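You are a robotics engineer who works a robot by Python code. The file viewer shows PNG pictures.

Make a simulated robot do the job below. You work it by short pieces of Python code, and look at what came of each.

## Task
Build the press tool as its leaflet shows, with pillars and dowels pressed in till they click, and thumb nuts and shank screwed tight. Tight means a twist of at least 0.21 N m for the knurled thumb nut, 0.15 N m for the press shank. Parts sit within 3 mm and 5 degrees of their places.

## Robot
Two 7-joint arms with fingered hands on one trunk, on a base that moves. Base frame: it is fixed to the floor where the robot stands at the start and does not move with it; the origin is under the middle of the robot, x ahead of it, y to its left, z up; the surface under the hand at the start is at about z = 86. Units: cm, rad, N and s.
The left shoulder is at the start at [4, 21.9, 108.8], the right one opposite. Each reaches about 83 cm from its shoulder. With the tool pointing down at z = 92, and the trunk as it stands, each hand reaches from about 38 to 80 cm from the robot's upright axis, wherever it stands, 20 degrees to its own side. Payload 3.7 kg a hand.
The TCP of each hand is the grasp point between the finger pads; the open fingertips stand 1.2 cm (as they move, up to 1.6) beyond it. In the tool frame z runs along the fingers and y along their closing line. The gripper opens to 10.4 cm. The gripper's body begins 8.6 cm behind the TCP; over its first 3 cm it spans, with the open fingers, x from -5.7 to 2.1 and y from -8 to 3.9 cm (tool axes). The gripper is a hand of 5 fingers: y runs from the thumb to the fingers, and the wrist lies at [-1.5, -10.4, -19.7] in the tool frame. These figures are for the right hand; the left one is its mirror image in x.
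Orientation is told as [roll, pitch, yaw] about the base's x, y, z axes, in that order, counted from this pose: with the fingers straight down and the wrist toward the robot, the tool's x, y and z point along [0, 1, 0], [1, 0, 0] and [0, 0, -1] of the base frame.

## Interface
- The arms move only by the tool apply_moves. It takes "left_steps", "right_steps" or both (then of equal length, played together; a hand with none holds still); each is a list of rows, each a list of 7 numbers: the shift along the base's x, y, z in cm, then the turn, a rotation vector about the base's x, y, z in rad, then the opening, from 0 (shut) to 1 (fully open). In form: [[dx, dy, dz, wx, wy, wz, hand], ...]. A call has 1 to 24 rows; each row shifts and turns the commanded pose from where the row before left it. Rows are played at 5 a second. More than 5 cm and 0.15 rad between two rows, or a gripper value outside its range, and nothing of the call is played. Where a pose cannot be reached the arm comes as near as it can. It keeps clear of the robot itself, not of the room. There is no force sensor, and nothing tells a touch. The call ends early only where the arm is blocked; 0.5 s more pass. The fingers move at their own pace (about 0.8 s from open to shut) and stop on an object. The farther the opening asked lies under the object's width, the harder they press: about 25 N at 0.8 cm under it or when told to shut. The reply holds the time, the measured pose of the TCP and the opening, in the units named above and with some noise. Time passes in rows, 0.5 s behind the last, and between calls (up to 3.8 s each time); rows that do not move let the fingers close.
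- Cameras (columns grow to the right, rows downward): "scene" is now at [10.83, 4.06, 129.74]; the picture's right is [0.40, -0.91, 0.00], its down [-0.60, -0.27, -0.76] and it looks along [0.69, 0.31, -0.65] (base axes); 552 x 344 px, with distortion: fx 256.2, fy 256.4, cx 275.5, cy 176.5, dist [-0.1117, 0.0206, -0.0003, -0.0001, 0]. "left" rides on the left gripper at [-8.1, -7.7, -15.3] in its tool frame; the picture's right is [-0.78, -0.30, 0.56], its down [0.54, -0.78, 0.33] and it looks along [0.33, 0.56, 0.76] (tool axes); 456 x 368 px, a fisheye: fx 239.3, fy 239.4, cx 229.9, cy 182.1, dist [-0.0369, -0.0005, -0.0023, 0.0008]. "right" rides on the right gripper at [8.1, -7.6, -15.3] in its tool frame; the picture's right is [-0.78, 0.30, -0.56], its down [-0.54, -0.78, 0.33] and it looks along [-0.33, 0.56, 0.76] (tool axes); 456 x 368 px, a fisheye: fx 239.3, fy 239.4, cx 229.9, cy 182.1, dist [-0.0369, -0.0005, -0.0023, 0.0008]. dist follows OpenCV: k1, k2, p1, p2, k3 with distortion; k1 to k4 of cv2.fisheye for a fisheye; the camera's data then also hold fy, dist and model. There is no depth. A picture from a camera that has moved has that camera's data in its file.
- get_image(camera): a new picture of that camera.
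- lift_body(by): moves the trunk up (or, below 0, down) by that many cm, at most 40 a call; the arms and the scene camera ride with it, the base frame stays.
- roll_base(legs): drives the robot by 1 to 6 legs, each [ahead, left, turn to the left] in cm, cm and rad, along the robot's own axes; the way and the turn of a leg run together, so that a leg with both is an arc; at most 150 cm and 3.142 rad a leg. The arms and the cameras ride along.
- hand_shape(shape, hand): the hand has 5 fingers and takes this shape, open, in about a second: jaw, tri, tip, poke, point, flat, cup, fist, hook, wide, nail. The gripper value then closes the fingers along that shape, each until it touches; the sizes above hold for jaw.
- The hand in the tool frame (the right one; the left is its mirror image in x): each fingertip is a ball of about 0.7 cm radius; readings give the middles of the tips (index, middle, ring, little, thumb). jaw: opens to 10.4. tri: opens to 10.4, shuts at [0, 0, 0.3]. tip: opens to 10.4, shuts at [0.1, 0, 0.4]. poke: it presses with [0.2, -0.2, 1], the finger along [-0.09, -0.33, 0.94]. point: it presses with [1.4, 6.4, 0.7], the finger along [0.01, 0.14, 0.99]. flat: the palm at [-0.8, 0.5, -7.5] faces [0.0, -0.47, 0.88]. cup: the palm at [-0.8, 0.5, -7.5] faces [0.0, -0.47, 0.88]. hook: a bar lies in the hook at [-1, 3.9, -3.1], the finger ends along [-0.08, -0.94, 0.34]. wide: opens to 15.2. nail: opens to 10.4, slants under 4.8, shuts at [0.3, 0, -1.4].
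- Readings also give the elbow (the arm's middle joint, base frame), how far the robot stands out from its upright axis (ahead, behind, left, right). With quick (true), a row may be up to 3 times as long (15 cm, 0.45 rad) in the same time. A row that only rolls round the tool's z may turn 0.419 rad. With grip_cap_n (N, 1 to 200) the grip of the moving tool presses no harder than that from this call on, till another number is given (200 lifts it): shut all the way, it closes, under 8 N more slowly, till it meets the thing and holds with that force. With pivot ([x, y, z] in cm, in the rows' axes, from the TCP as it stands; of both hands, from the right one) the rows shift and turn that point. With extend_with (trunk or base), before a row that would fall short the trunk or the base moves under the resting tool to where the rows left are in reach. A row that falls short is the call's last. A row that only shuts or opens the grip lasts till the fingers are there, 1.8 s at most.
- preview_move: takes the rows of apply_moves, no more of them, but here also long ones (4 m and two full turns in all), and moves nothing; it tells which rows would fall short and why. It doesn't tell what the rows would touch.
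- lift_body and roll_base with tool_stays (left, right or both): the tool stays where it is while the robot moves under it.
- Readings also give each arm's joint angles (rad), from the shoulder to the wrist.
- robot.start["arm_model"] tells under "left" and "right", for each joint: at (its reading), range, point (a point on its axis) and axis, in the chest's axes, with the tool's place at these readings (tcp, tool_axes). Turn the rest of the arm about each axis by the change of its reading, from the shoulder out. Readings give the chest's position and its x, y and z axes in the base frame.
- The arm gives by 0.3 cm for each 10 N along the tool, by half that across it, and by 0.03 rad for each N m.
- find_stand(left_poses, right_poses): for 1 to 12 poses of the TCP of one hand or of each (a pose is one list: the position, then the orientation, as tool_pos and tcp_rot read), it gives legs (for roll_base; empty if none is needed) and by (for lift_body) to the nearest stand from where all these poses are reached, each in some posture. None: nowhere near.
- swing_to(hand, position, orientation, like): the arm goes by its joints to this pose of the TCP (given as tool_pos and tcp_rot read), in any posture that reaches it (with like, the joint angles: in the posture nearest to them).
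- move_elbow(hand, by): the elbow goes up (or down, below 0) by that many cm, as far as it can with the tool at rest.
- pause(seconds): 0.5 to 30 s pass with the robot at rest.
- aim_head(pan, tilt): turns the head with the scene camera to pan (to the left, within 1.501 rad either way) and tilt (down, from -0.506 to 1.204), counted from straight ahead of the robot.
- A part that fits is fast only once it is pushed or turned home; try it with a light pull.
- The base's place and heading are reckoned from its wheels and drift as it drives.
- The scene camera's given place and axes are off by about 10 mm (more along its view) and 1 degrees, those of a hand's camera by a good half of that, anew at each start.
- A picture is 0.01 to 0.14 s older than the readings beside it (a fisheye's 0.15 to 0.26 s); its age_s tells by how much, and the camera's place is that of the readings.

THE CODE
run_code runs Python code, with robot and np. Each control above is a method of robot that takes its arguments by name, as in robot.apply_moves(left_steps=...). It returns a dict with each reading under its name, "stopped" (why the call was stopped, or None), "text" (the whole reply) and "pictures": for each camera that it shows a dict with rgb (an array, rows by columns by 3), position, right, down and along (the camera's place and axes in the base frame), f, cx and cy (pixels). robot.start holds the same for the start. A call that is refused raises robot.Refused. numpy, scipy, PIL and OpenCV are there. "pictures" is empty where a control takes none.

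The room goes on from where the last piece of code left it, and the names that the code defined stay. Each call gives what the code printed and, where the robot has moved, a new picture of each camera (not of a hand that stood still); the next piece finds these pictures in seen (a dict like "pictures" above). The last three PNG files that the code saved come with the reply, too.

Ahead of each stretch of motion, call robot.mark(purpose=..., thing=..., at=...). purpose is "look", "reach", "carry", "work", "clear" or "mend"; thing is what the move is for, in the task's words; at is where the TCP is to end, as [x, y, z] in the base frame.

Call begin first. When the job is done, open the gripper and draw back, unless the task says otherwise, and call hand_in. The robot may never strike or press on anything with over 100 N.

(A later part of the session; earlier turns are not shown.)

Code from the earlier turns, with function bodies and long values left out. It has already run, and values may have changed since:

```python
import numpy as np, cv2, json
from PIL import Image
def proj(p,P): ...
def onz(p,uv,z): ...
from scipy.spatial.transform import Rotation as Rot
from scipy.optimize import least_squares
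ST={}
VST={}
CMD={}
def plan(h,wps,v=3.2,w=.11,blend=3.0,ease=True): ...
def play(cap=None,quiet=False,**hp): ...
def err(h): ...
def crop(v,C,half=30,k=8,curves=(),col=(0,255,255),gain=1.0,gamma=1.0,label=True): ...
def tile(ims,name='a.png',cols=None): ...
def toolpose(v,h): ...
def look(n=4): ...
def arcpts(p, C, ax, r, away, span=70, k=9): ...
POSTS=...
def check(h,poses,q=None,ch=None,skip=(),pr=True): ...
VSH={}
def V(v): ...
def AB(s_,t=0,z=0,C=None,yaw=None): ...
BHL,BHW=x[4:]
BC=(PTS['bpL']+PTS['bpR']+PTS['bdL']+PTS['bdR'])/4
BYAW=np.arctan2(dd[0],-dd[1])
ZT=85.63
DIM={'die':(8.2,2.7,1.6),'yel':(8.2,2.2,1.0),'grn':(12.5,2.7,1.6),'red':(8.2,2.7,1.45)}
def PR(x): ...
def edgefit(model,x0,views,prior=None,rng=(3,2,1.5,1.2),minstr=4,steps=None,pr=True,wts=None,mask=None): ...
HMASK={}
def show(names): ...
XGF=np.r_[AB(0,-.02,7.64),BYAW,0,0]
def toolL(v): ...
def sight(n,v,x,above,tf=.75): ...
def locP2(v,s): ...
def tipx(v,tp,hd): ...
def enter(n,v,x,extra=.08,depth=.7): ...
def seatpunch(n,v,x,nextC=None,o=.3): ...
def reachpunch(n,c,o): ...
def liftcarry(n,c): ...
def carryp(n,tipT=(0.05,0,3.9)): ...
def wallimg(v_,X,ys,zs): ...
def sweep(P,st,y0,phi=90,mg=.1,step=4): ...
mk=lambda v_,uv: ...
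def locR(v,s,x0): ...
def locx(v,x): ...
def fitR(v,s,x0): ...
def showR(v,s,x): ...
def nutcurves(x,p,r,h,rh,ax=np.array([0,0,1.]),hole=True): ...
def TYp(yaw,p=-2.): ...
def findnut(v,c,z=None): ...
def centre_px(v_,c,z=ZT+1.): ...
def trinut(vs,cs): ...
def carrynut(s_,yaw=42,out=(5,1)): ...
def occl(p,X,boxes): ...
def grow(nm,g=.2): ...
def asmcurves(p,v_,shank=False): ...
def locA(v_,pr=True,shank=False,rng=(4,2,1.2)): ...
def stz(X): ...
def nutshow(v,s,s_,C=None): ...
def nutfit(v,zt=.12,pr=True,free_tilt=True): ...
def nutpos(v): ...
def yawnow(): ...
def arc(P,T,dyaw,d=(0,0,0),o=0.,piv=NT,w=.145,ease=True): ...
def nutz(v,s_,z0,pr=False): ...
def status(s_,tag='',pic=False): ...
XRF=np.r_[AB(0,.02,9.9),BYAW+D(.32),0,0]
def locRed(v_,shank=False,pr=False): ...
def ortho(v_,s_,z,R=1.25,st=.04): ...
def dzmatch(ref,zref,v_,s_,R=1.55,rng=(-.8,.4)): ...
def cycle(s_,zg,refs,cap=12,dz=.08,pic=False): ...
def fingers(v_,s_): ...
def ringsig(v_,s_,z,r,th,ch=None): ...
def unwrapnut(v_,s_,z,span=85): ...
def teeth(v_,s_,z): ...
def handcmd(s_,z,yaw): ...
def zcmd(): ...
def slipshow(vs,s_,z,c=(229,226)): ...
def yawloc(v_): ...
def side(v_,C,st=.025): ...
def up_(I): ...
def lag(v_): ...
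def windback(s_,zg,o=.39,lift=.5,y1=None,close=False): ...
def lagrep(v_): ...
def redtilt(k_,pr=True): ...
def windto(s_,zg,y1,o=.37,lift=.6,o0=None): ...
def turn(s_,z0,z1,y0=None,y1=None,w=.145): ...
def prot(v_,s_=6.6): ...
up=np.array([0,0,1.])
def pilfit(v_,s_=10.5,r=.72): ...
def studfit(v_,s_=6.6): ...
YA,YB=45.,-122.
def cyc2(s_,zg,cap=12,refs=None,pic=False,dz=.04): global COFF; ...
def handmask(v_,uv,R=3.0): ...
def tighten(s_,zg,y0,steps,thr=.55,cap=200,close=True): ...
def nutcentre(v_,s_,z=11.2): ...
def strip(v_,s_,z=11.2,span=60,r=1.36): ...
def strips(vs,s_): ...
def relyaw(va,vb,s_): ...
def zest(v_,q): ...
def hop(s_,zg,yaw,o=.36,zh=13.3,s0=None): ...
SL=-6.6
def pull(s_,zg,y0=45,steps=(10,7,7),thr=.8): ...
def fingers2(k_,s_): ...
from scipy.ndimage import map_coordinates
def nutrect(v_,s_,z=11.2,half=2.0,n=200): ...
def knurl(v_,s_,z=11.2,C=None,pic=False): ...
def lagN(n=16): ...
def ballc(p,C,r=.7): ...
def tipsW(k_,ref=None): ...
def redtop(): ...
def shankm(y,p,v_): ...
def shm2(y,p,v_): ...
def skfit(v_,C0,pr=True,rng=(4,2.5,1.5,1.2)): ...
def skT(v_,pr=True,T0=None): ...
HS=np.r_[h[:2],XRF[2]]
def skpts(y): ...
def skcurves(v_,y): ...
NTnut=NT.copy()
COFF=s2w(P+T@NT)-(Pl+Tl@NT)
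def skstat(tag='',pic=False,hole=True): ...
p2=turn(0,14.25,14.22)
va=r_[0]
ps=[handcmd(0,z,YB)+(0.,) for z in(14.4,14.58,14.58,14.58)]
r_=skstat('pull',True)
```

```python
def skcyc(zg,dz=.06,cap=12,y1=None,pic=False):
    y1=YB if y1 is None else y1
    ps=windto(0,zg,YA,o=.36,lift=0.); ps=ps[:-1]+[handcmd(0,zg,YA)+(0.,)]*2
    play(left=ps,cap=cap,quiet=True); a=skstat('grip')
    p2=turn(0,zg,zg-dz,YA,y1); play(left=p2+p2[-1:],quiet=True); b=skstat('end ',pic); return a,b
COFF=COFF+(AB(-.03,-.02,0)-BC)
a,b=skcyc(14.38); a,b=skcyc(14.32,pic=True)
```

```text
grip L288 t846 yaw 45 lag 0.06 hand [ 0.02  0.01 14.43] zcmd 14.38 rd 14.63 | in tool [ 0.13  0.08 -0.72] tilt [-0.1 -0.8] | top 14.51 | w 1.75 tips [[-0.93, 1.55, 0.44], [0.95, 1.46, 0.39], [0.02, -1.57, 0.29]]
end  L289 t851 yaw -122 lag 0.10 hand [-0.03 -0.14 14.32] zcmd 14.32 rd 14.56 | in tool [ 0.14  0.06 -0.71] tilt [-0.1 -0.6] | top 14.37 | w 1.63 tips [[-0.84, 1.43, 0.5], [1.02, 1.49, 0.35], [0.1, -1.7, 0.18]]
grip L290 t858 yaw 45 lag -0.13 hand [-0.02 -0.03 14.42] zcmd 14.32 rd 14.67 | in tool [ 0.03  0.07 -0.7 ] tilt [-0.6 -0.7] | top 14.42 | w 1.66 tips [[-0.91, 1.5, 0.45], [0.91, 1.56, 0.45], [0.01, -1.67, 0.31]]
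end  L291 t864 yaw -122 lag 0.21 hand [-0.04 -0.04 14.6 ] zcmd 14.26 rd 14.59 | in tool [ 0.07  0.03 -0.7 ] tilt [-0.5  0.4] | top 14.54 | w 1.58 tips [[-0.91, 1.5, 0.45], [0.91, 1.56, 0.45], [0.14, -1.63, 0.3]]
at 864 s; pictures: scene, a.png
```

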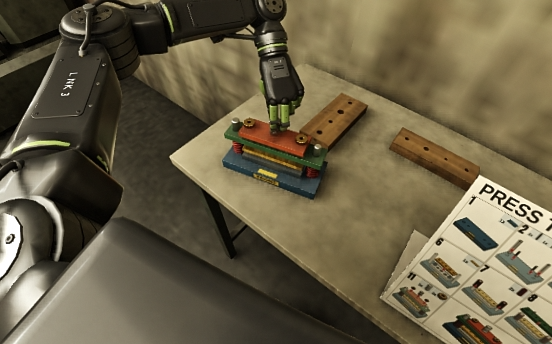

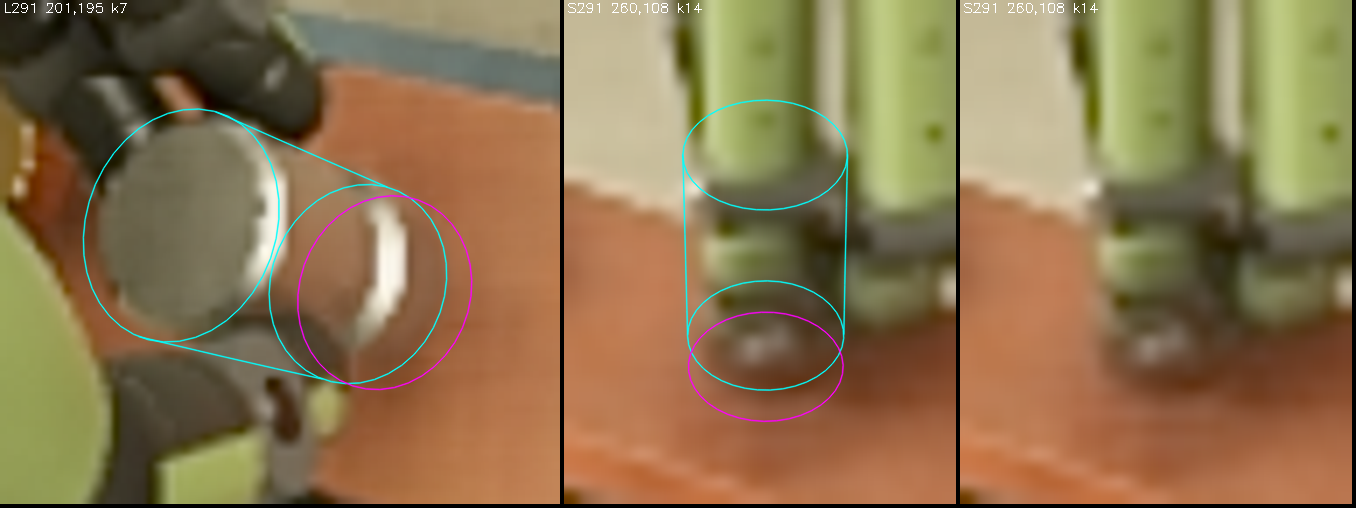

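```python
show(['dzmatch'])
def relpose(va,vb):
    A,B=[np.asarray(V(v_)['rgb'],np.float32).mean(2) for v_ in(va,vb)]; p=V(va)
    m=~HMASK['L']; m=cv2.erode(m.astype(np.uint8),np.ones((15,15)))>0; yy,xx=np.mgrid[:A.shape[0],:A.shape[1]]; m&=(np.hypot(xx-230,yy-182)<215)&(np.hypot(xx-228,yy-222)>56)
    pts=cv2.goodFeaturesToTrack(A.astype(np.uint8),250,.015,5,mask=m.astype(np.uint8)); q,st,_=cv2.calcOpticalFlowPyrLK(A.astype(np.uint8),B.astype(np.uint8),pts,None,winSize=(13,13),maxLevel=2)
    a,b=pts[st[:,0]>0,0],q[st[:,0]>0,0]; X=onz(p,a,ZT); ok=np.isfinite(X).all(1)&(X[:,0]>29)&(X[:,0]<95)&(X[:,1]<58)&(X[:,1]>0); a,b,X=a[ok],b[ok],X[ok]
    for x_,(hl,hw,th) in((np.r_[BC,BYAW,0,0],(BHL,BHW,2.8)),(XGF,DIM['grn']),(XRF,DIM['red'])):
        Y=onz(p,a,x_[2]); l=(Y-x_[:3])@PR(x_); ins=(np.abs(l[:,0])<hw+.3)&(np.abs(l[:,1])<hl+.3); X[ins]=Y[ins]
    C=AB(0,0,13.5); g=lambda y,X:(X-C)@Rot.from_rotvec(y[:3]).as_matrix().T+C+y[3:]
    so=least_squares(lambda y:(proj(p,g(y,X))-b).ravel(),np.zeros(6),loss='cauchy',f_scale=.2); return so.x,g
def skdz(va,vb,z0=14.4):
    y,g=relpose(va,vb); p=V(va); A,B=[np.asarray(V(v_)['rgb'],float).mean(2) for v_ in(va,vb)]
    C=np.r_[HS[:2],BC[2]+z0]; d=(p['position']-C)*[1,1,0]; d/=np.linalg.norm(d)
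    X=np.vstack([arcpts(p,C-up*dz,up,r,d,45,25) for dz,r in((0,.8),(0,.9),(0,1.),(0,1.1),(.08,1.2),(.17,1.28),(.3,1.28),(.45,1.28),(.6,1.28))]+[arcpts(p,C-up*dz,up,1.3,d,40,21) for dz in np.arange(2.2,3.3,.12)])
    sm=lambda I,uv:map_coordinates(I,[uv[:,1],uv[:,0]],order=3); a=sm(A,proj(p,X)); zs=np.arange(-1,.3,.01); cc=[np.corrcoef(a,sm(B,proj(p,g(y,X+[0,0,z]))))[0,1] for z in zs]
    return round(zs[np.argmax(cc)],2),round(max(cc),2),'hand',-y[3:].round(2)
for a_,b_ in((285,288),(285,290),(286,287),(286,289),(286,291)): print(a_,b_,skdz('L%d'%a_,'L%d'%b_))
```

```text
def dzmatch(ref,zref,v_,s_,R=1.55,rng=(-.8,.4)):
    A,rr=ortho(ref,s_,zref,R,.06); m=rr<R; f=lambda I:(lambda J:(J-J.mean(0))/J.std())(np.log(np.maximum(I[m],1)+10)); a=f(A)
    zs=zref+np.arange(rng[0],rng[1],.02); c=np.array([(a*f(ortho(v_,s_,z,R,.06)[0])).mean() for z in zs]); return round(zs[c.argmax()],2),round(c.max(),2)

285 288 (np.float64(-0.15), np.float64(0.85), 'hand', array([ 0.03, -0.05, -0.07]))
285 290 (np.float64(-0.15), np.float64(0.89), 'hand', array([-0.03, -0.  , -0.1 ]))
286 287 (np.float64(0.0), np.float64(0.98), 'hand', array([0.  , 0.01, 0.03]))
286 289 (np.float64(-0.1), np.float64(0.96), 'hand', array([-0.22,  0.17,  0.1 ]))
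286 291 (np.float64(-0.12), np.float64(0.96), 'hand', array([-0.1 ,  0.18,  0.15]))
at 864 s; pictures: none, as the robot has not moved
```

```python
for zg in (14.2,14.13,14.06):
    a,b=skcyc(zg,pic=True); print('   ',skdz('L285',a[0]),skdz('L286',b[0]))
    if ST['left_fingertips'][4][0]<-.18: break
```

```text
grip L292 t872 yaw 45 lag -0.22 hand [ 0.02 -0.02 14.62] zcmd 14.20 rd 14.77 | in tool [ 0.07  0.05 -0.53] tilt [-0.8 -0.5] | top 14.41 | w 2.02 tips [[-0.9, 1.5, 0.46], [0.8, 1.52, 0.26], [0.03, -1.82, 0.22]]
end  L293 t877 yaw -122 lag 0.20 hand [-0.03 -0.04 14.64] zcmd 14.14 rd 14.73 | in tool [ 0.03 -0.01 -0.66] tilt [-0.1 -0.6] | top 14.45 | w 1.93 tips [[-0.9, 1.5, 0.46], [0.8, 1.52, 0.26], [0.03, -1.62, 0.2]]
    (np.float64(-0.23), np.float64(0.82), 'hand', array([ 0.03, -0.03,  0.04])) (np.float64(-0.22), np.float64(0.97), 'hand', array([-0.12,  0.16,  0.16]))
grip L294 t885 yaw 45 lag -0.08 hand [-0.12 -0.03 14.38] zcmd 14.13 rd 14.56 | in tool [-0.1  -0.03 -0.63] tilt [-0.3 -0.6] | top 14.21 | w 1.91 tips [[-0.88, 1.53, 0.4], [0.81, 1.49, 0.37], [-0.04, -1.83, 0.29]]
end  L295 t890 yaw -122 lag -0.00 hand [-0.06 -0.06 14.46] zcmd 14.07 rd 14.58 | in tool [ 0.01 -0.   -0.66] tilt [-0.3 -0.7] | top 14.21 | w 1.76 tips [[-0.88, 1.53, 0.4], [1.07, 1.49, 0.29], [0.06, -1.69, 0.28]]
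    (np.float64(-0.23), np.float64(0.82), 'hand', array([-0.05,  0.1 , -0.06])) (np.float64(-0.25), np.float64(0.96), 'hand', array([-0.13,  0.16,  0.15]))
grip L296 t898 yaw 45 lag -0.23 hand [-0.01 -0.06 14.45] zcmd 14.06 rd 14.65 | in tool [-0.02  0.01 -0.59] tilt [-0.1 -1.1] | top 14.19 | w 1.90 tips [[-0.9, 1.63, 0.44], [0.77, 1.65, 0.44], [-0.01, -1.66, 0.36]]
end  L297 t902 yaw -122 lag 0.22 hand [-0.08 -0.04 14.38] zcmd 14.00 rd 14.48 | in tool [ 0.04  0.05 -0.59] tilt [-0.6 -0.4] | top 14.11 | w 1.85 tips [[-0.99, 1.53, 0.32], [0.94, 1.59, 0.28], [0.14, -1.63, 0.33]]
    (np.float64(-0.24), np.float64(0.8), 'hand', array([-0.05, -0.02, -0.05])) (np.float64(-0.33), np.float64(0.96), 'hand', array([-0.13,  0.25,  0.18]))
at 902 s; pictures: scene, a.png
```

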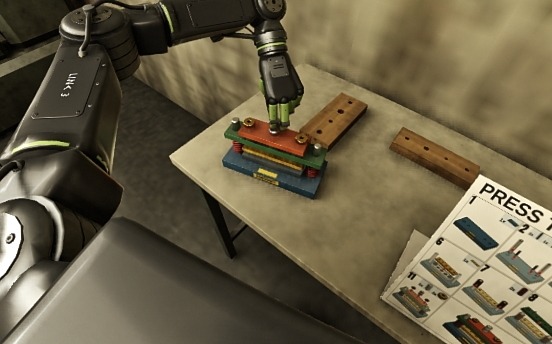

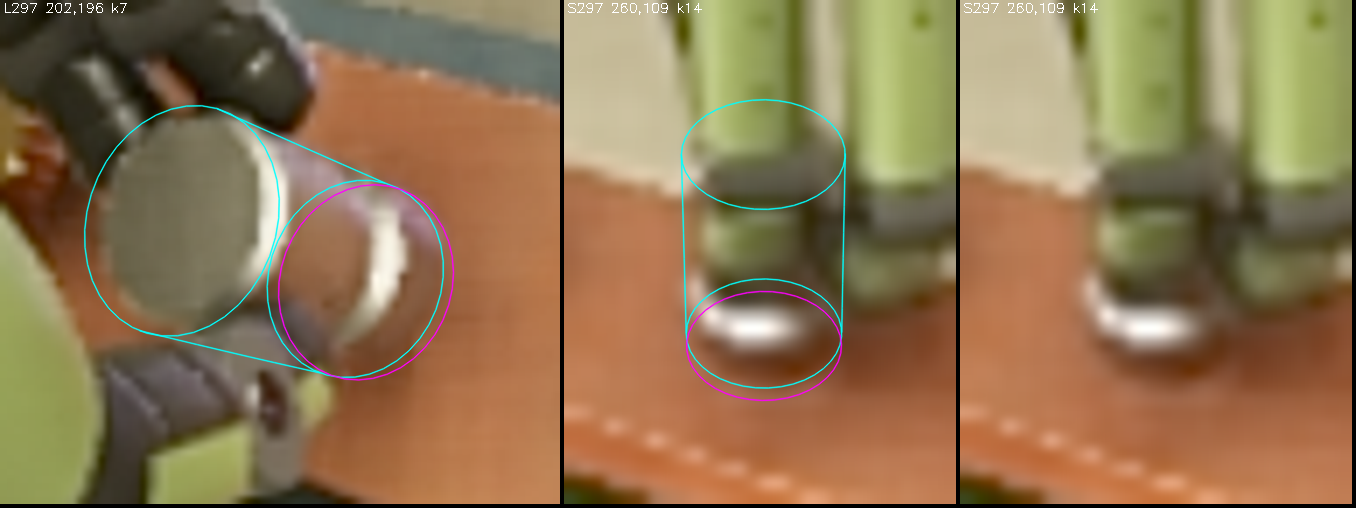

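```python
COFF=COFF+(AB(.05,.04,-.38)-BC)
for zg in (14.06,13.97):
    a,b=skcyc(zg,pic=True); print('   ',skdz('L285',a[0]),skdz('L286',b[0]))
    if ST['left_fingertips'][4][0]<-.18: break
```

```text
grip L298 t910 yaw 45 lag -0.14 hand [-0.02  0.08 14.1 ] zcmd 14.06 rd 14.38 | in tool [ 0.08 -0.02 -0.68] tilt [-0.3 -0.1] | top 14.09 | w 1.99 tips [[-0.95, 1.59, 0.36], [0.82, 1.7, 0.4], [0.0, -1.77, 0.28]]
end  L299 t915 yaw -122 lag 0.10 hand [-0.06 -0.06 14.31] zcmd 14.00 rd 14.25 | in tool [ 0.07  0.08 -0.66] tilt [-0.4 -0. ] | top 14.23 | w 1.76 tips [[-0.95, 1.59, 0.36], [0.89, 1.57, 0.29], [0.08, -1.74, 0.26]]
    (np.float64(-0.54), np.float64(0.68), 'hand', array([ 0.08,  0.03, -0.4 ])) (np.float64(-0.43), np.float64(0.97), 'hand', array([-0.1 ,  0.21, -0.13]))
grip L300 t923 yaw 45 lag -0.02 hand [ 0.05 -0.05 14.18] zcmd 13.97 rd 14.39 | in tool [ 0.03  0.06 -0.68] tilt [-0.  -0.7] | top 14.06 | w 1.87 tips [[-0.79, 1.54, 0.48], [0.9, 1.58, 0.36], [0.06, -1.74, 0.31]]
end  L301 t928 yaw -122 lag 0.20 hand [-0.09 -0.02 14.13] zcmd 13.91 rd 14.44 | in tool [ 0.07  0.06 -0.69] tilt [-0.1 -0.6] | top 14.00 | w 1.76 tips [[-0.91, 1.46, 0.38], [0.82, 1.58, 0.49], [0.14, -1.6, 0.32]]
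    (np.float64(-0.55), np.float64(0.83), 'hand', array([-0.03, -0.08, -0.32])) (np.float64(-0.53), np.float64(0.96), 'hand', array([-0.13,  0.27, -0.14]))
at 928 s; pictures: scene, a.png
```

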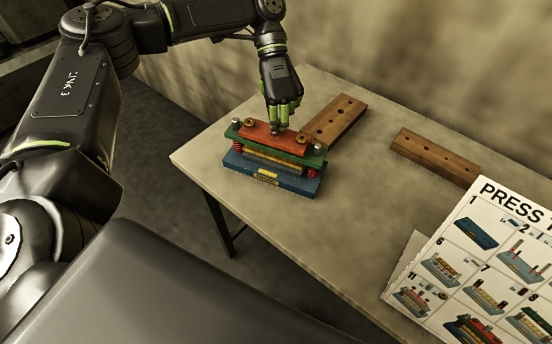

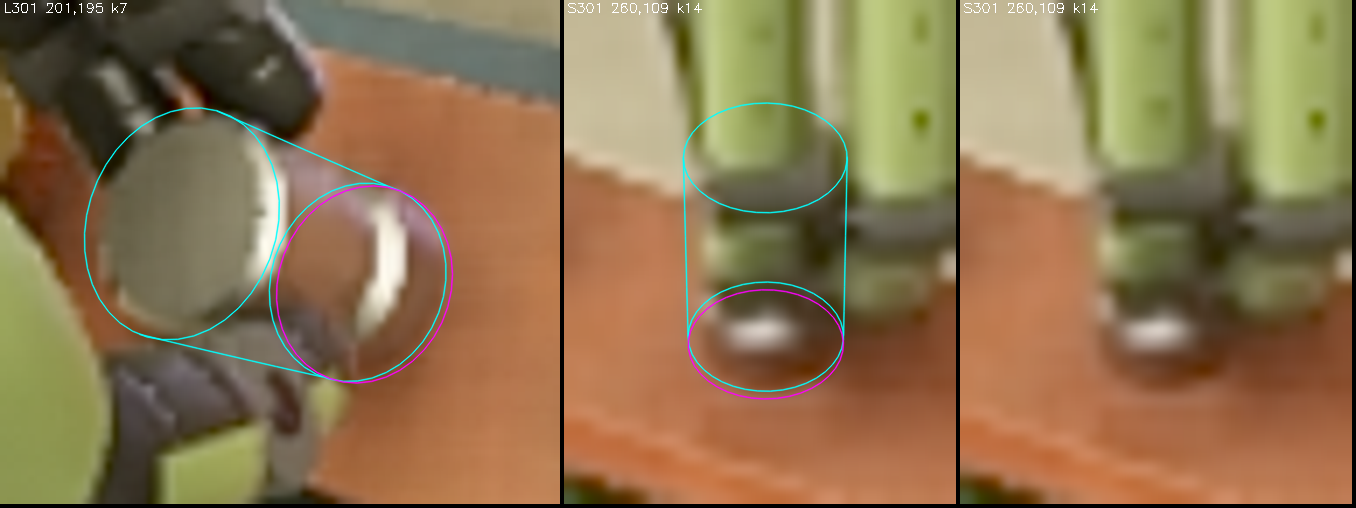

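```python
COFF=COFF+(AB(.02,.03,-.2)-BC)
def skhalf(zg,cap=12):
    ps=windto(0,zg,YA,o=.36,lift=0.); ps=ps[:-1]+[handcmd(0,zg,YA)+(0.,)]*2
    play(left=ps,cap=cap,quiet=True); a=skstat('grip'); x0=ST['left_fingertips'][4][0]; ys_=(YA,-38,YB)
    for i in range(2):
        p2=turn(0,zg-.035*i,zg-.035*(i+1),ys_[i],ys_[i+1]); play(left=p2,quiet=True); b=skstat('turn')
        if ST['left_fingertips'][4][0]<min(x0,0)-.13: return a,b,True
    print('   ',skdz('L285',a[0]),skdz('L286',b[0])); return a,b,False
a,b,st=skhalf(13.9); print(st)
```

```text
grip L302 t936 yaw 45 lag -0.18 hand [ 0.08  0.1  13.86] zcmd 13.90 rd 14.11 | in tool [ 0.26  0.08 -0.62] tilt [ 0.9 -0.5] | top 13.92 | w 1.82 tips [[-0.85, 1.43, 0.42], [0.87, 1.49, 0.33], [-0.05, -1.72, 0.3]]
turn L303 t938 yaw -38 lag -0.09 hand [ 0.1  -0.04 13.95] zcmd 13.86 rd 14.12 | in tool [ 0.17  0.04 -0.69] tilt [ 0.5 -0.4] | top 13.95 | w 1.68 tips [[-0.85, 1.43, 0.42], [0.75, 1.44, 0.38], [-0.01, -1.65, 0.33]]
turn L304 t941 yaw -122 lag 0.32 hand [-0.08 -0.08 13.92] zcmd 13.83 rd 13.93 | in tool [ 0.21  0.07 -0.71] tilt [ 0.8 -0.3] | top 13.98 | w 1.64 tips [[-0.85, 1.43, 0.42], [0.88, 1.52, 0.33], [-0.01, -1.65, 0.33]]
    (np.float64(-0.68), np.float64(0.77), 'hand', array([ 0.13, -0.04, -0.65])) (np.float64(-0.49), np.float64(0.95), 'hand', array([-0.16,  0.29, -0.23]))
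False
at 941 s; pictures: scene
```

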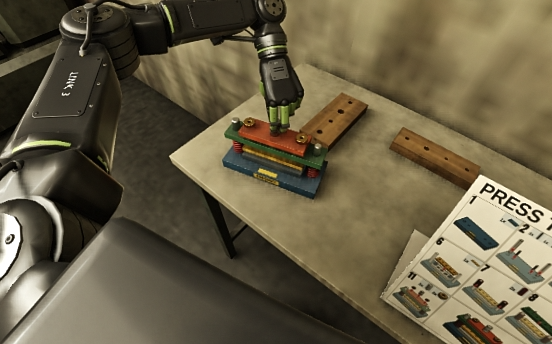

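```python
COFF=COFF+(AB(-.08,-.04,0)-BC)
a,b,st=skhalf(13.82); print(st)
```

```text
grip L305 t949 yaw 45 lag -0.11 hand [-0.1   0.03 13.8 ] zcmd 13.82 rd 14.02 | in tool [ 0.03  0.06 -0.7 ] tilt [-0.   0.1] | top 13.91 | w 1.70 tips [[-0.86, 1.39, 0.47], [0.91, 1.36, 0.48], [0.07, -1.8, 0.35]]
turn L306 t952 yaw -38 lag 0.15 hand [-0.33  0.38 14.02] zcmd 13.78 rd 14.07 | in tool [-0.41  0.14 -0.61] tilt [-6.  -6.3] | top 13.87 | w 1.62 tips [[-0.89, 1.62, 0.5], [0.9, 0.85, 0.18], [0.15, -1.62, 0.14]]
turn L307 t954 yaw -122 lag 0.21 hand [ 0.08 -0.07 14.07] zcmd 13.75 rd 14.15 | in tool [ 0.03  0.04 -0.57] tilt [-0.1 -0.2] | top 14.03 | w 1.64 tips [[-0.93, 1.4, 0.42], [0.9, 1.53, 0.5], [-0.21, -1.79, 0.36]]
True
at 954 s; pictures: scene
```

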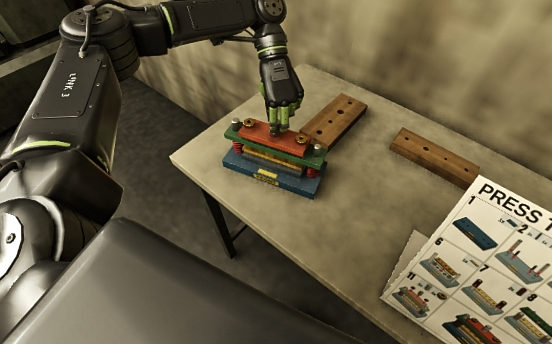

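```python
print(skdz('L286','L307'))
COFF=COFF+(AB(.04,0,-.12)-BC); zg=13.72
ps=windto(0,zg,30,o=.36,lift=0.); play(left=ps[:-1]+[handcmd(0,zg,30)+(0.,)]*5,cap=12,quiet=True); g1=skstat('grip12')
play(left=[handcmd(0,zg,30)+(0.,)]*7,cap=200,quiet=True); g2=skstat('grip200'); print(relyaw(g1[0],g2[0],0))
p2=turn(0,zg,zg,30,5,w=.12); play(left=p2+p2[-1:]*3,quiet=True); g3=skstat('twist')
A,B=[np.asarray(V(g[0])['rgb'],float) for g in(g1,g2)]
tile([crop(g[0],(215,215),(60,66),4,gamma=.6) for g in(g1,g2,g3)]); Image.fromarray(np.clip(128+(B-A)*3,0,255).astype(np.uint8)[120:300,120:300]).resize((720,720),Image.BICUBIC).save('b.png')
```

```text
(np.float64(-0.62), np.float64(0.95), 'hand', array([-0.12,  0.05, -0.36]))
grip12 L308 t962 yaw 30 lag -0.23 hand [-0.02  0.   13.81] zcmd 13.72 rd 14.02 | in tool [ 0.07  0.1  -0.68] tilt [-0.1 -0.4] | top 13.87 | w 1.68 tips [[-0.97, 1.52, 0.51], [0.8, 1.47, 0.47], [-0.01, -1.69, 0.27]]
grip200 L309 t964 yaw 30 lag -0.08 hand [-0.13  0.   13.78] zcmd 13.72 rd 13.93 | in tool [-0.03  0.04 -0.78] tilt [ 0.2 -0.7] | top 13.92 | w 1.41 tips [[-0.98, 1.39, 0.43], [0.71, 1.52, 0.37], [-0.06, -1.75, 0.31]]
hand turned 0.12 deg (sd 0.02, n 88), moved [-0.02  0.09 -0.02]
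twist L310 t966 yaw 5 lag 0.37 hand [-0.11  0.   13.85] zcmd 13.72 rd 13.93 | in tool [-0.01  0.09 -0.7 ] tilt [ 0.3 -0.4] | top 13.91 | w 1.33 tips [[-0.83, 1.48, 0.55], [1.06, 1.29, 0.35], [-0.6, -1.5, 0.19]]
at 966 s; pictures: scene, left, a.png, b.png
```

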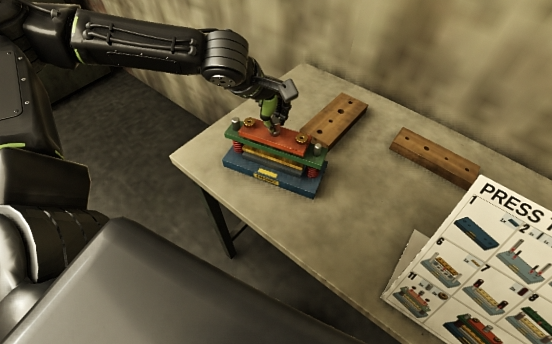

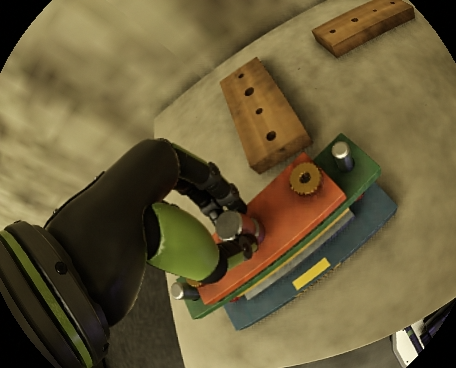

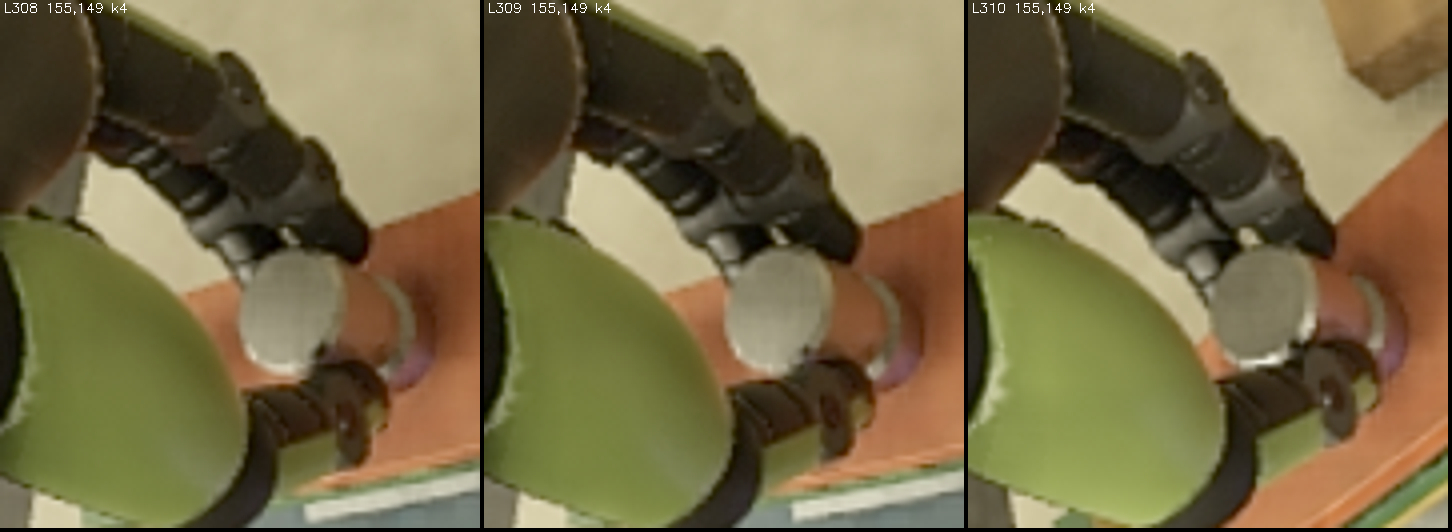

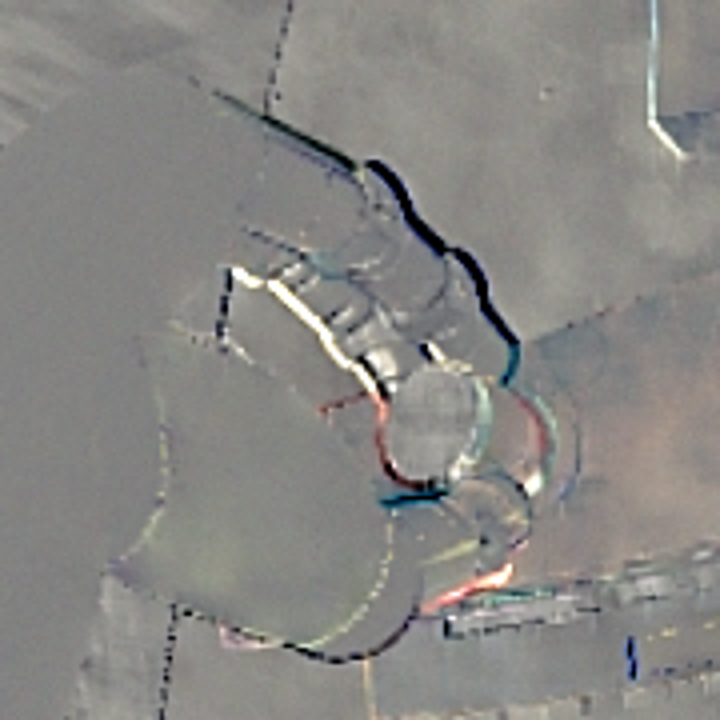

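```python
p2=turn(0,zg,zg,5,-3,w=.08); play(left=p2+p2[-1:]*3,quiet=True); g4=skstat('twist'); lagN(1)
P,T=CMD['left']; play(left=[(P,T,.36)]*4,quiet=True); g5=skstat('open'); lagN(1); print(relyaw(g4[0],g5[0],0))
tile([crop(g[0],(215,215),(60,66),4,gamma=.6) for g in(g4,g5)]+[crop(g5[1],AB(0,0,11),(40,33),7,gamma=.7)])
```

```text
twist L311 t967 yaw -3 lag 0.62 hand [-0.1   0.03 13.85] zcmd 13.72 rd 13.93 | in tool [-0.03  0.07 -0.74] tilt [ 0.2 -0.3] | top 13.90 | w 1.29 tips [[-0.89, 1.52, 0.52], [0.93, 1.3, 0.37], [-0.46, -1.64, 0.17]]
   t967.4 yaw -3 lag 0.60 (tilt 0.29 -0.08) shift tool [ 0.31  0.1  -0.67] w 1.29 tips [[-0.89, 1.52, 0.52], [0.93, 1.3, 0.37], [-0.46, -1.64, 0.17]]
open L312 t969 yaw -3 lag -0.18 hand [-0.   -0.03 13.85] zcmd 13.72 rd 13.96 | in tool [ 0.15  0.18 -0.64] tilt [ 0.7 -0.3] | top 13.89 | w 3.87 tips [[-0.91, 2.59, 0.41], [0.84, 2.59, 0.31], [-0.09, -2.71, 0.38]]
   t969.0 yaw -3 lag -0.14 (tilt 0.07 0.02) shift tool [ 0.11 -0.05 -0.67] w 3.87 tips [[-0.91, 2.59, 0.41], [0.84, 2.59, 0.31], [-0.09, -2.71, 0.38]]
hand turned -0.73 deg (sd 0.02, n 102), moved [-0.04 -0.15  0.01]
at 969 s; pictures: scene, left, a.png
```

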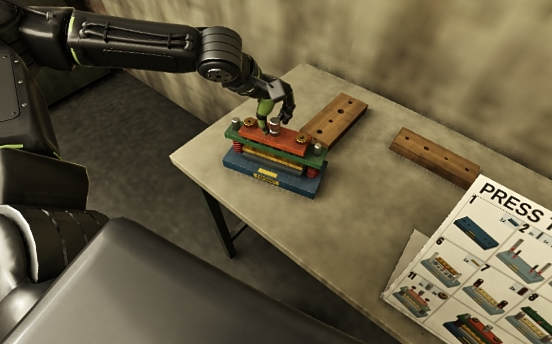

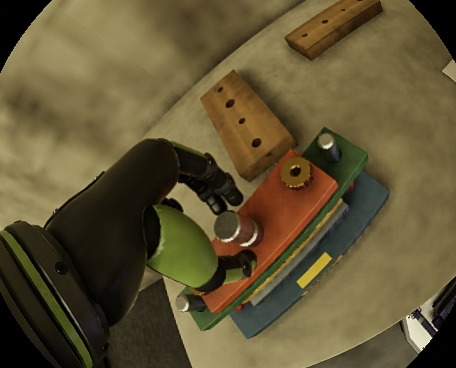

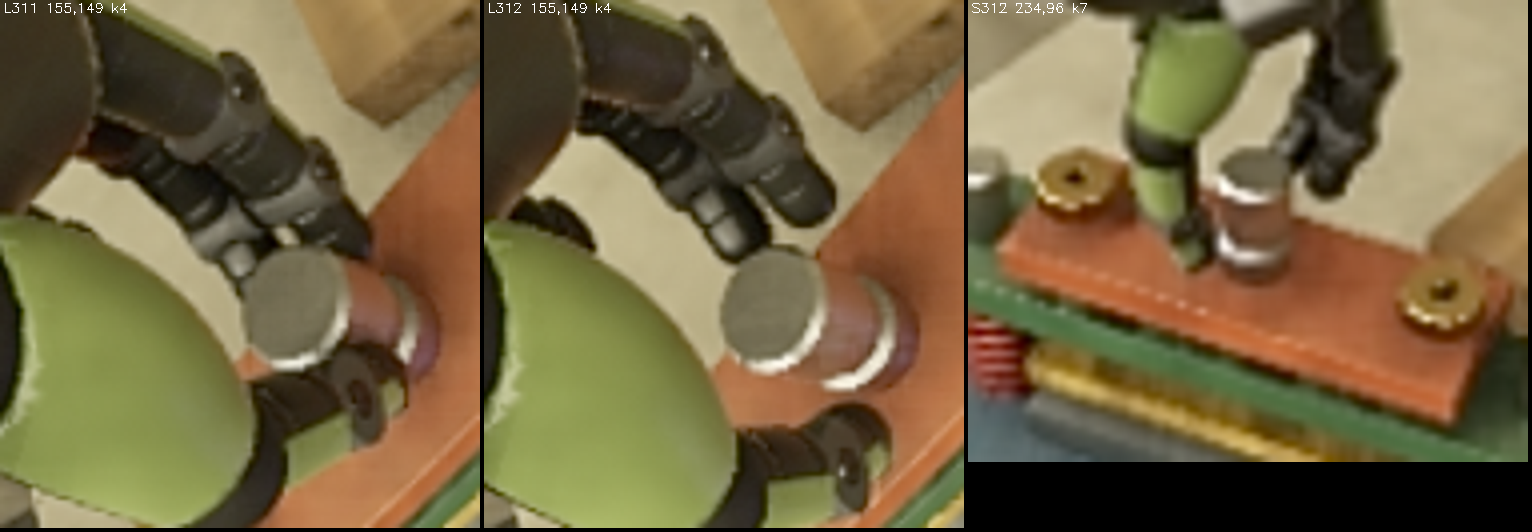

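```python
COFF=COFF+(AB(0,.02,-.13)-BC); NT=NTnut.copy(); POSTS['shank2']=(HS[0],HS[1],BC[2]+13.9,1.3)
def nutxy(v_,zt=.12,x0=(0,0)):
    P,T=toolpose(v_,'left'); sv=VSH.pop(v_,None); best=None
    def m(y,p,vv):
        C=P+T@np.r_[y,zt]; d=(p['position']-C)*[1,1,0]; d/=np.linalg.norm(d); return [arcpts(p,C,up,1.33,-d,100,25),arcpts(p,C,up,1.31,d,40,9),arcpts(p,C,up,.47,d,170,17)]
    for dx in(-.2,0,.2):
        for dy in(-.2,0,.2):
            y=edgefit(m,np.array(x0)+[dx,dy],[v_],prior=[.5,.5],rng=(2,1.5,1.2),mask=lambda v_,uv:np.ones(len(uv),bool),pr=False); a,n,w=edgefit.tg[v_]; uv=np.vstack([proj(V(v_),c) for c in m(y,V(v_),v_)]); sc=(w*np.exp(-((uv-a)*n).sum(1)**2/.5)).sum()
            if best is None or sc>best[0]: best=(sc,y)
    if sv is not None: VSH[v_]=sv
    return best[1]
for k_ in (243,244,249,251,252,253,255,256,257,258,259,260,263,264,265,266,267,268,270,271,272,273):
    ft=np.array(VST['L%d'%k_]['left_fingertips']); print(k_,nutxy('L%d'%k_).round(2),'ym-yi %.2f thumb x %.2f w %.2f'%(ft[1,1]-ft[0,1],ft[4,0],VST['L%d'%k_]['left_grip_width']))
```

```text
243 [0.1  0.05] ym-yi -0.12 thumb x -0.01 w 3.88
244 [0.05 0.02] ym-yi 0.05 thumb x 0.00 w 1.65
249 [-0.05 -0.07] ym-yi -0.31 thumb x -0.44 w 1.70
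251 [ 0.18 -0.06] ym-yi 0.24 thumb x -0.49 w 1.55
252 [0.13 0.05] ym-yi 0.24 thumb x -0.38 w 1.54
253 [0.16 0.01] ym-yi 0.80 thumb x -0.11 w 1.53
255 [0.02 0.01] ym-yi 0.06 thumb x 0.00 w 3.90
256 [0.03 0.11] ym-yi 0.10 thumb x -0.03 w 3.65
257 [0.25 0.2 ] ym-yi 0.26 thumb x 0.01 w 2.13
258 [0.15 0.18] ym-yi 0.01 thumb x -0.37 w 1.97
259 [0.04 0.13] ym-yi 0.01 thumb x -0.55 w 1.92
260 [0.09 0.15] ym-yi -0.02 thumb x 0.02 w 1.89
263 [0.23 0.13] ym-yi 0.18 thumb x 0.01 w 3.66
264 [0.11 0.04] ym-yi 0.18 thumb x -0.01 w 1.68
265 [0.06 0.04] ym-yi -0.01 thumb x -0.32 w 1.68
266 [0.12 0.03] ym-yi 0.19 thumb x -0.29 w 1.65
267 [0.37 0.01] ym-yi 0.23 thumb x -0.29 w 1.65
268 [0.09 0.03] ym-yi 0.09 thumb x -0.02 w 3.66
270 [0.21 0.2 ] ym-yi 0.24 thumb x -0.07 w 1.80
271 [0.31 0.16] ym-yi 0.15 thumb x -0.45 w 1.78
272 [0.31 0.16] ym-yi 0.27 thumb x -0.45 w 1.78
273 [0.18 0.17] ym-yi -0.07 thumb x -0.01 w 3.60
at 969 s; pictures: none, as the robot has not moved
```

```python
NT=np.array([-.12,.04,.12])
robot.mark(purpose='reach',thing='knurled thumb nut',at=[float(a) for a in AB(SL,0,11.3)])
def nstat(s_,tag=''):
    k=look(); v='L%d'%k; locA(v,pr=False,shank=True); q=nutpos(v); ft=np.array(ST['left_fingertips'])[[0,1,4]]; rd=ST['left_tool_pos'][2]-BC[2]-NT[2]; xy=nutxy(v,zt=.12+(q[2]+rd-.15)/2-11.2)
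    print('%s %s t%.0f yaw %.0f lag %.2f hand %s zcmd %.2f rd %.2f | nut in tool %s | w %.2f tips %s'%(tag,v,ST['t'],yawnow(),(lag(v)+np.degrees(err('left')[1][2]))/2,q.round(2),zcmd(),rd,xy.round(2),ST['left_grip_width'],ft.tolist()))
    return v,'S%d'%k,q,rd,xy
P0,T0_=CMD['left']; P,T=handcmd(SL,11.6,45)
ps=plan('left',[(P0+[0,0,3.2],T0_,.36),(np.r_[P[:2],P0[2]+2.6],T,.35),(P,T,.35)],v=2.2,w=.13,blend=[1.2,2.]); ps+=ps[-1:]*2
check('left',ps); play(left=ps,quiet=True); n0=nstat(SL,'above')
tile([crop(n0[0],(234,228),(40,40),7,gamma=.6),crop(n0[1],AB(SL,0,11),(24,22),12,gamma=.7)])
```

```text
left 13 rows; clear: leaf 28.8(cam,4), pilL 3.8(hand,12), studL 3.8(hand,12), shank2 2.4(hand,0) | margin 0.34 j4 | end q [ 2.03  1.01 -2.2   2.15  0.99 -1.33  1.78] phi 109 elb [ 13.  51. 128.] miss 0.0
above L313 t972 yaw 45 lag 0.02 hand [-6.63 -0.01 11.55] zcmd 11.60 rd 11.70 | nut in tool [-0.09  0.03] | w 3.72 tips [[-0.91, 2.59, 0.41], [0.81, 2.4, 0.41], [0.0, -2.61, 0.35]]
at 972 s; pictures: scene, left, a.png
```

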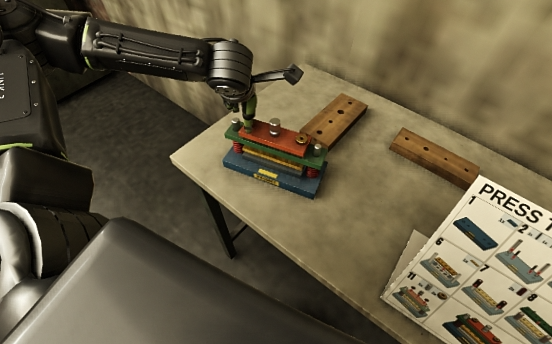

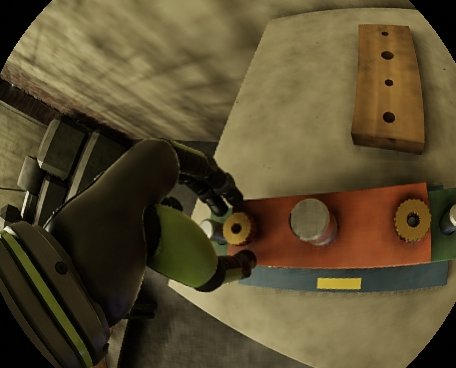

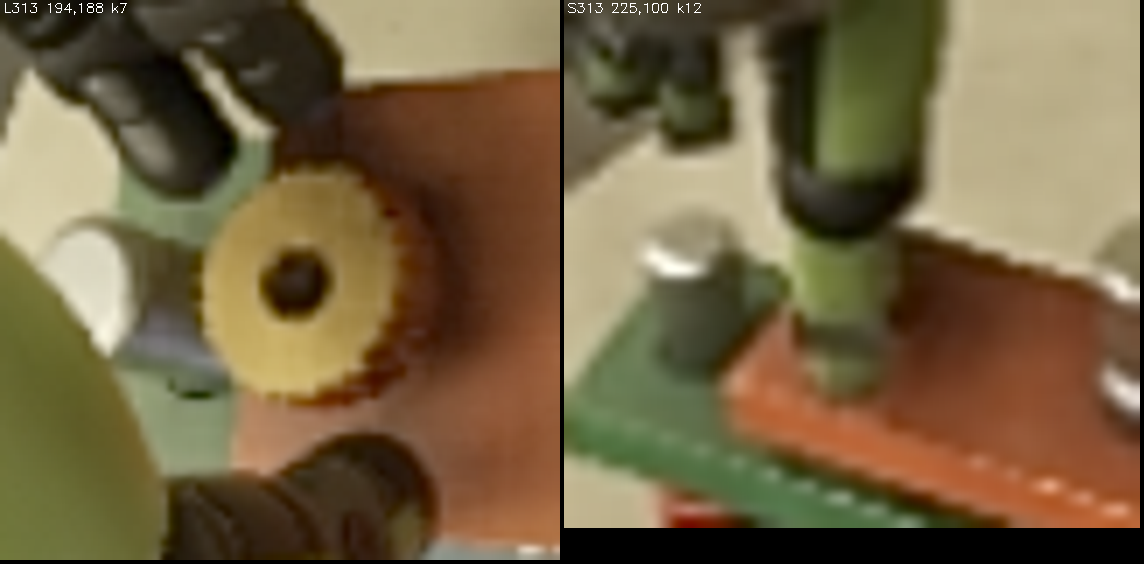

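```python
robot.mark(purpose='work',thing='knurled thumb nut',at=[float(a) for a in AB(SL,0,11.3)])
zg=11.23
play(left=[handcmd(SL,11.38,45)+(.33,),handcmd(SL,zg+.03,45)+(.32,)]+[handcmd(SL,zg,45)+(0.,)]*8,cap=200,quiet=True); n1=nstat(SL,'grip'); knurl(n1[0],SL)
p2=turn(SL,zg,zg,45,19,w=.12); play(left=p2+p2[-1:]*3,quiet=True); n2=nstat(SL,'twist'); knurl(n2[0],SL)
tile([crop(n_[0],(234,228),(34,36),7,gamma=.6) for n_ in(n1,n2)])
```

```text
grip L314 t975 yaw 45 lag 0.02 hand [-6.51  0.02 11.19] zcmd 11.23 rd 11.51 | nut in tool [0.07 0.09] | w 1.70 tips [[-0.89, 1.64, 0.42], [0.93, 1.6, 0.28], [0.0, -1.85, 0.31]]
L314 yaw   45.0 r 1.30 ok 283 phase   2.1 amp 0.29 |  1.8  2.5  0.6  1.2  2.6  5.2 11.7   .   1.4  2.9  3.2  1.3
twist L315 t976 yaw 19 lag -0.15 hand [-6.31  0.   11.24] zcmd 11.23 rd 11.34 | nut in tool [0.22 0.05] | w 1.69 tips [[-0.93, 1.43, 0.37], [0.84, 1.49, 0.39], [-0.37, -1.67, 0.31]]
L315 yaw   18.9 r 1.26 ok 220 phase   1.2 amp 0.18 |  0.3  2.9  3.9  3.1   .    .    .    .    .  14.4 13.3 14.6
at 976 s; pictures: scene, left, a.png
```

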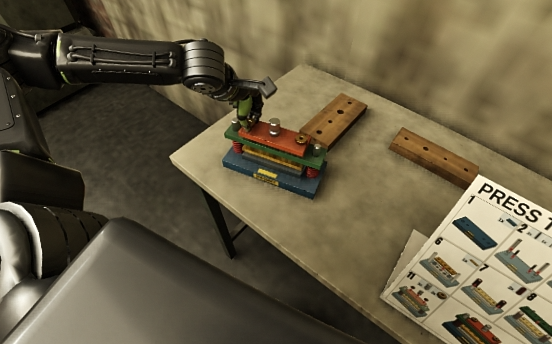

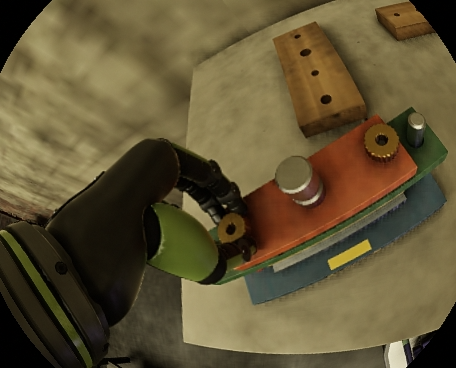

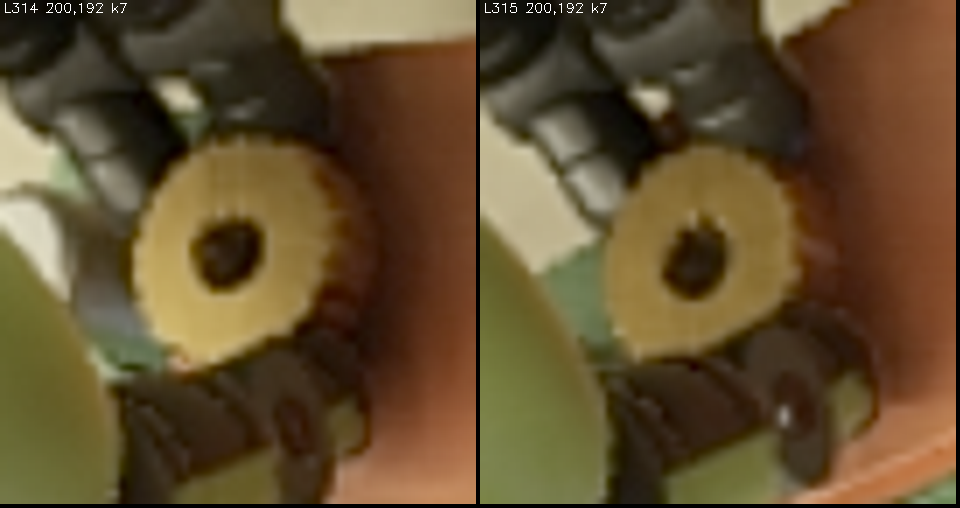

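```python
def hx(s_,z,yaw,dx): P,T=handcmd(s_,z,yaw); return (P+T[:,0]*dx,T,0.)
ps=[hx(SL,11.23-.3*f,19-12*f,.2*f) for f in(.2,.5,.8,1,1,1,1)]; play(left=ps,quiet=True); n3=nstat(SL,'lower'); lagN(1); knurl(n3[0],SL)
tile([crop(n_[0],(234,228),(34,36),7,gamma=.6) for n_ in(n2,n3)]+[crop(n3[1],AB(SL,0,11),(20,21),12,gamma=.7)])
for a_,b_ in((311,312),(272,273),(308,309)):
    y,g=relpose('L%d'%a_,'L%d'%b_); T_=toolpose('L%d'%a_,'left')[1]; print(a_,b_,'rot about tool axes',np.degrees(-T_.T@y[:3]).round(2),'shift',(-T_.T@y[3:]).round(2))
```

```text
lower L316 t978 yaw 7 lag -0.06 hand [-6.68  0.63 11.42] zcmd 10.93 rd 11.40 | nut in tool [0.26 0.18] | w 0.33 tips [[-1.05, 0.99, 0.43], [0.81, 0.9, 0.21], [0.93, 0.56, -0.57]]
   t978.3 yaw 7 lag -0.10 (tilt 0.29 -0.71) shift tool [ 0.32  0.69 -1.06] w 0.33 tips [[-1.05, 0.99, 0.43], [0.81, 0.9, 0.21], [0.93, 0.56, -0.57]]
L316 yaw    6.9 r 1.40 ok 274 phase  14.3 amp 0.51 | 12.1 12.8   .   1.3  1.2  1.7  2.0 13.0 12.4 12.9 14.0  1.3
311 312 rot about tool axes [ 0.12 -0.11  0.71] shift [-0.14 -0.03 -0.01]
272 273 rot about tool axes [-0.02 -0.03  0.12] shift [ 0.11 -0.05 -0.01]
308 309 rot about tool axes [-0.04  0.06 -0.13] shift [0.09 0.03 0.04]
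at 978 s; pictures: scene, left, a.png
```

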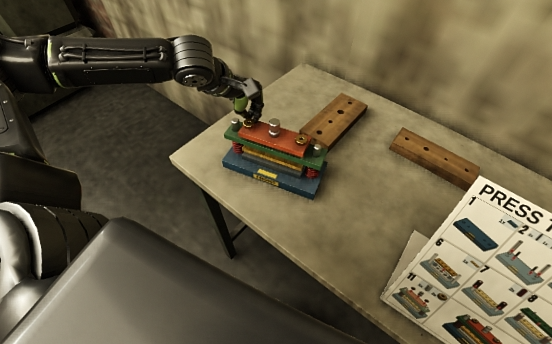

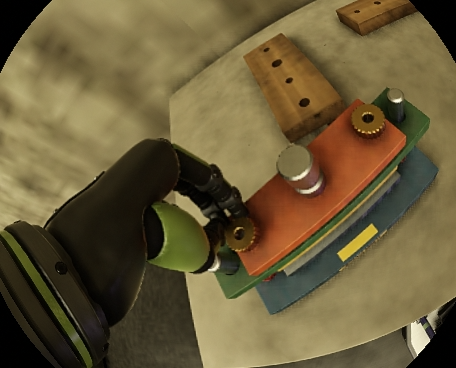

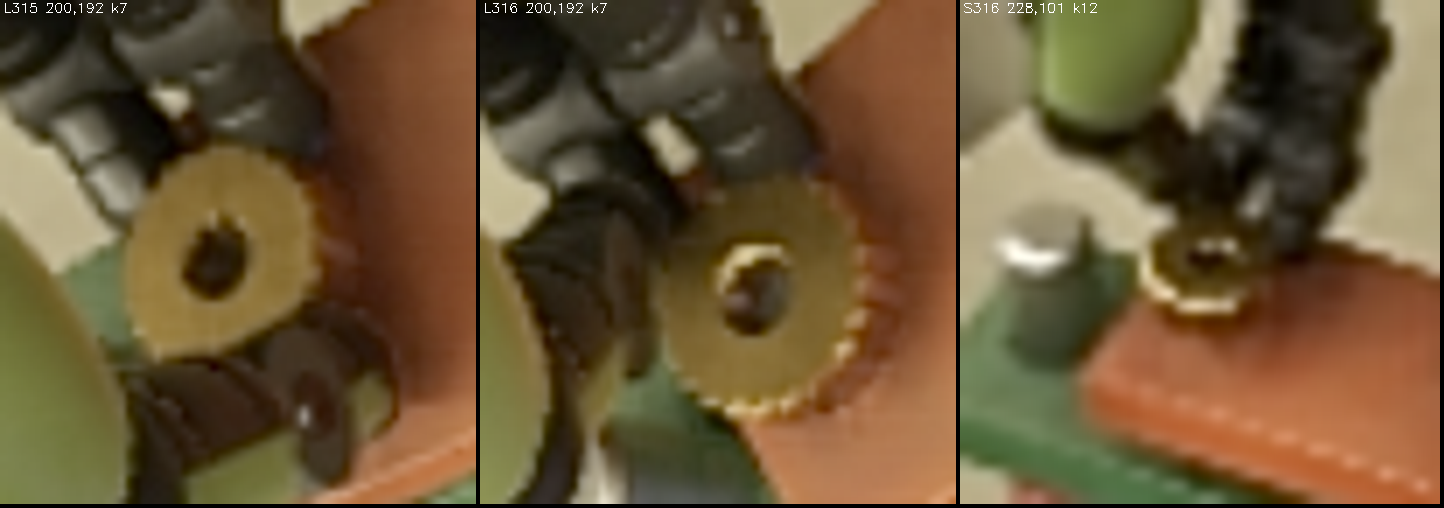

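```python
robot.mark(purpose='mend',thing='knurled thumb nut',at=[float(a) for a in AB(SL,0,12.3)])
P,T=CMD['left']; P2,T2=handcmd(SL,12.1,7); play(left=[(P+[0,0,.6],T,.2),(P2,T2,.33),(P2,T2,.33),(P2,T2,.33),(P2,T2,.33)],quiet=True); n4=nstat(SL,'open'); knurl(n4[0],SL); locA(n4[1],shank=True)
tile([crop(n4[0],(234,228),(50,50),6,gamma=.6),crop(n4[1],AB(0,0,8),(56,42),7,gamma=.7)])
```

```text
open L317 t980 yaw 7 lag -0.06 hand [-6.64  0.11 12.07] zcmd 12.10 rd 12.19 | nut in tool [-0.11 -0.05] | w 3.51 tips [[-0.96, 2.43, 0.36], [0.93, 2.44, 0.44], [0.01, -2.52, 0.31]]
L317 yaw    7.0 r 1.32 ok 273 phase  14.4 amp 0.17 |  5.4  6.0   .    .   8.4 12.5 13.6 14.0 14.0  0.4  4.2  4.9
locA S317 [ 0.1   0.08 -0.13] -0.15 deg n 157 sd [0.04 0.04 0.06]
at 980 s; pictures: scene, left, a.png
```

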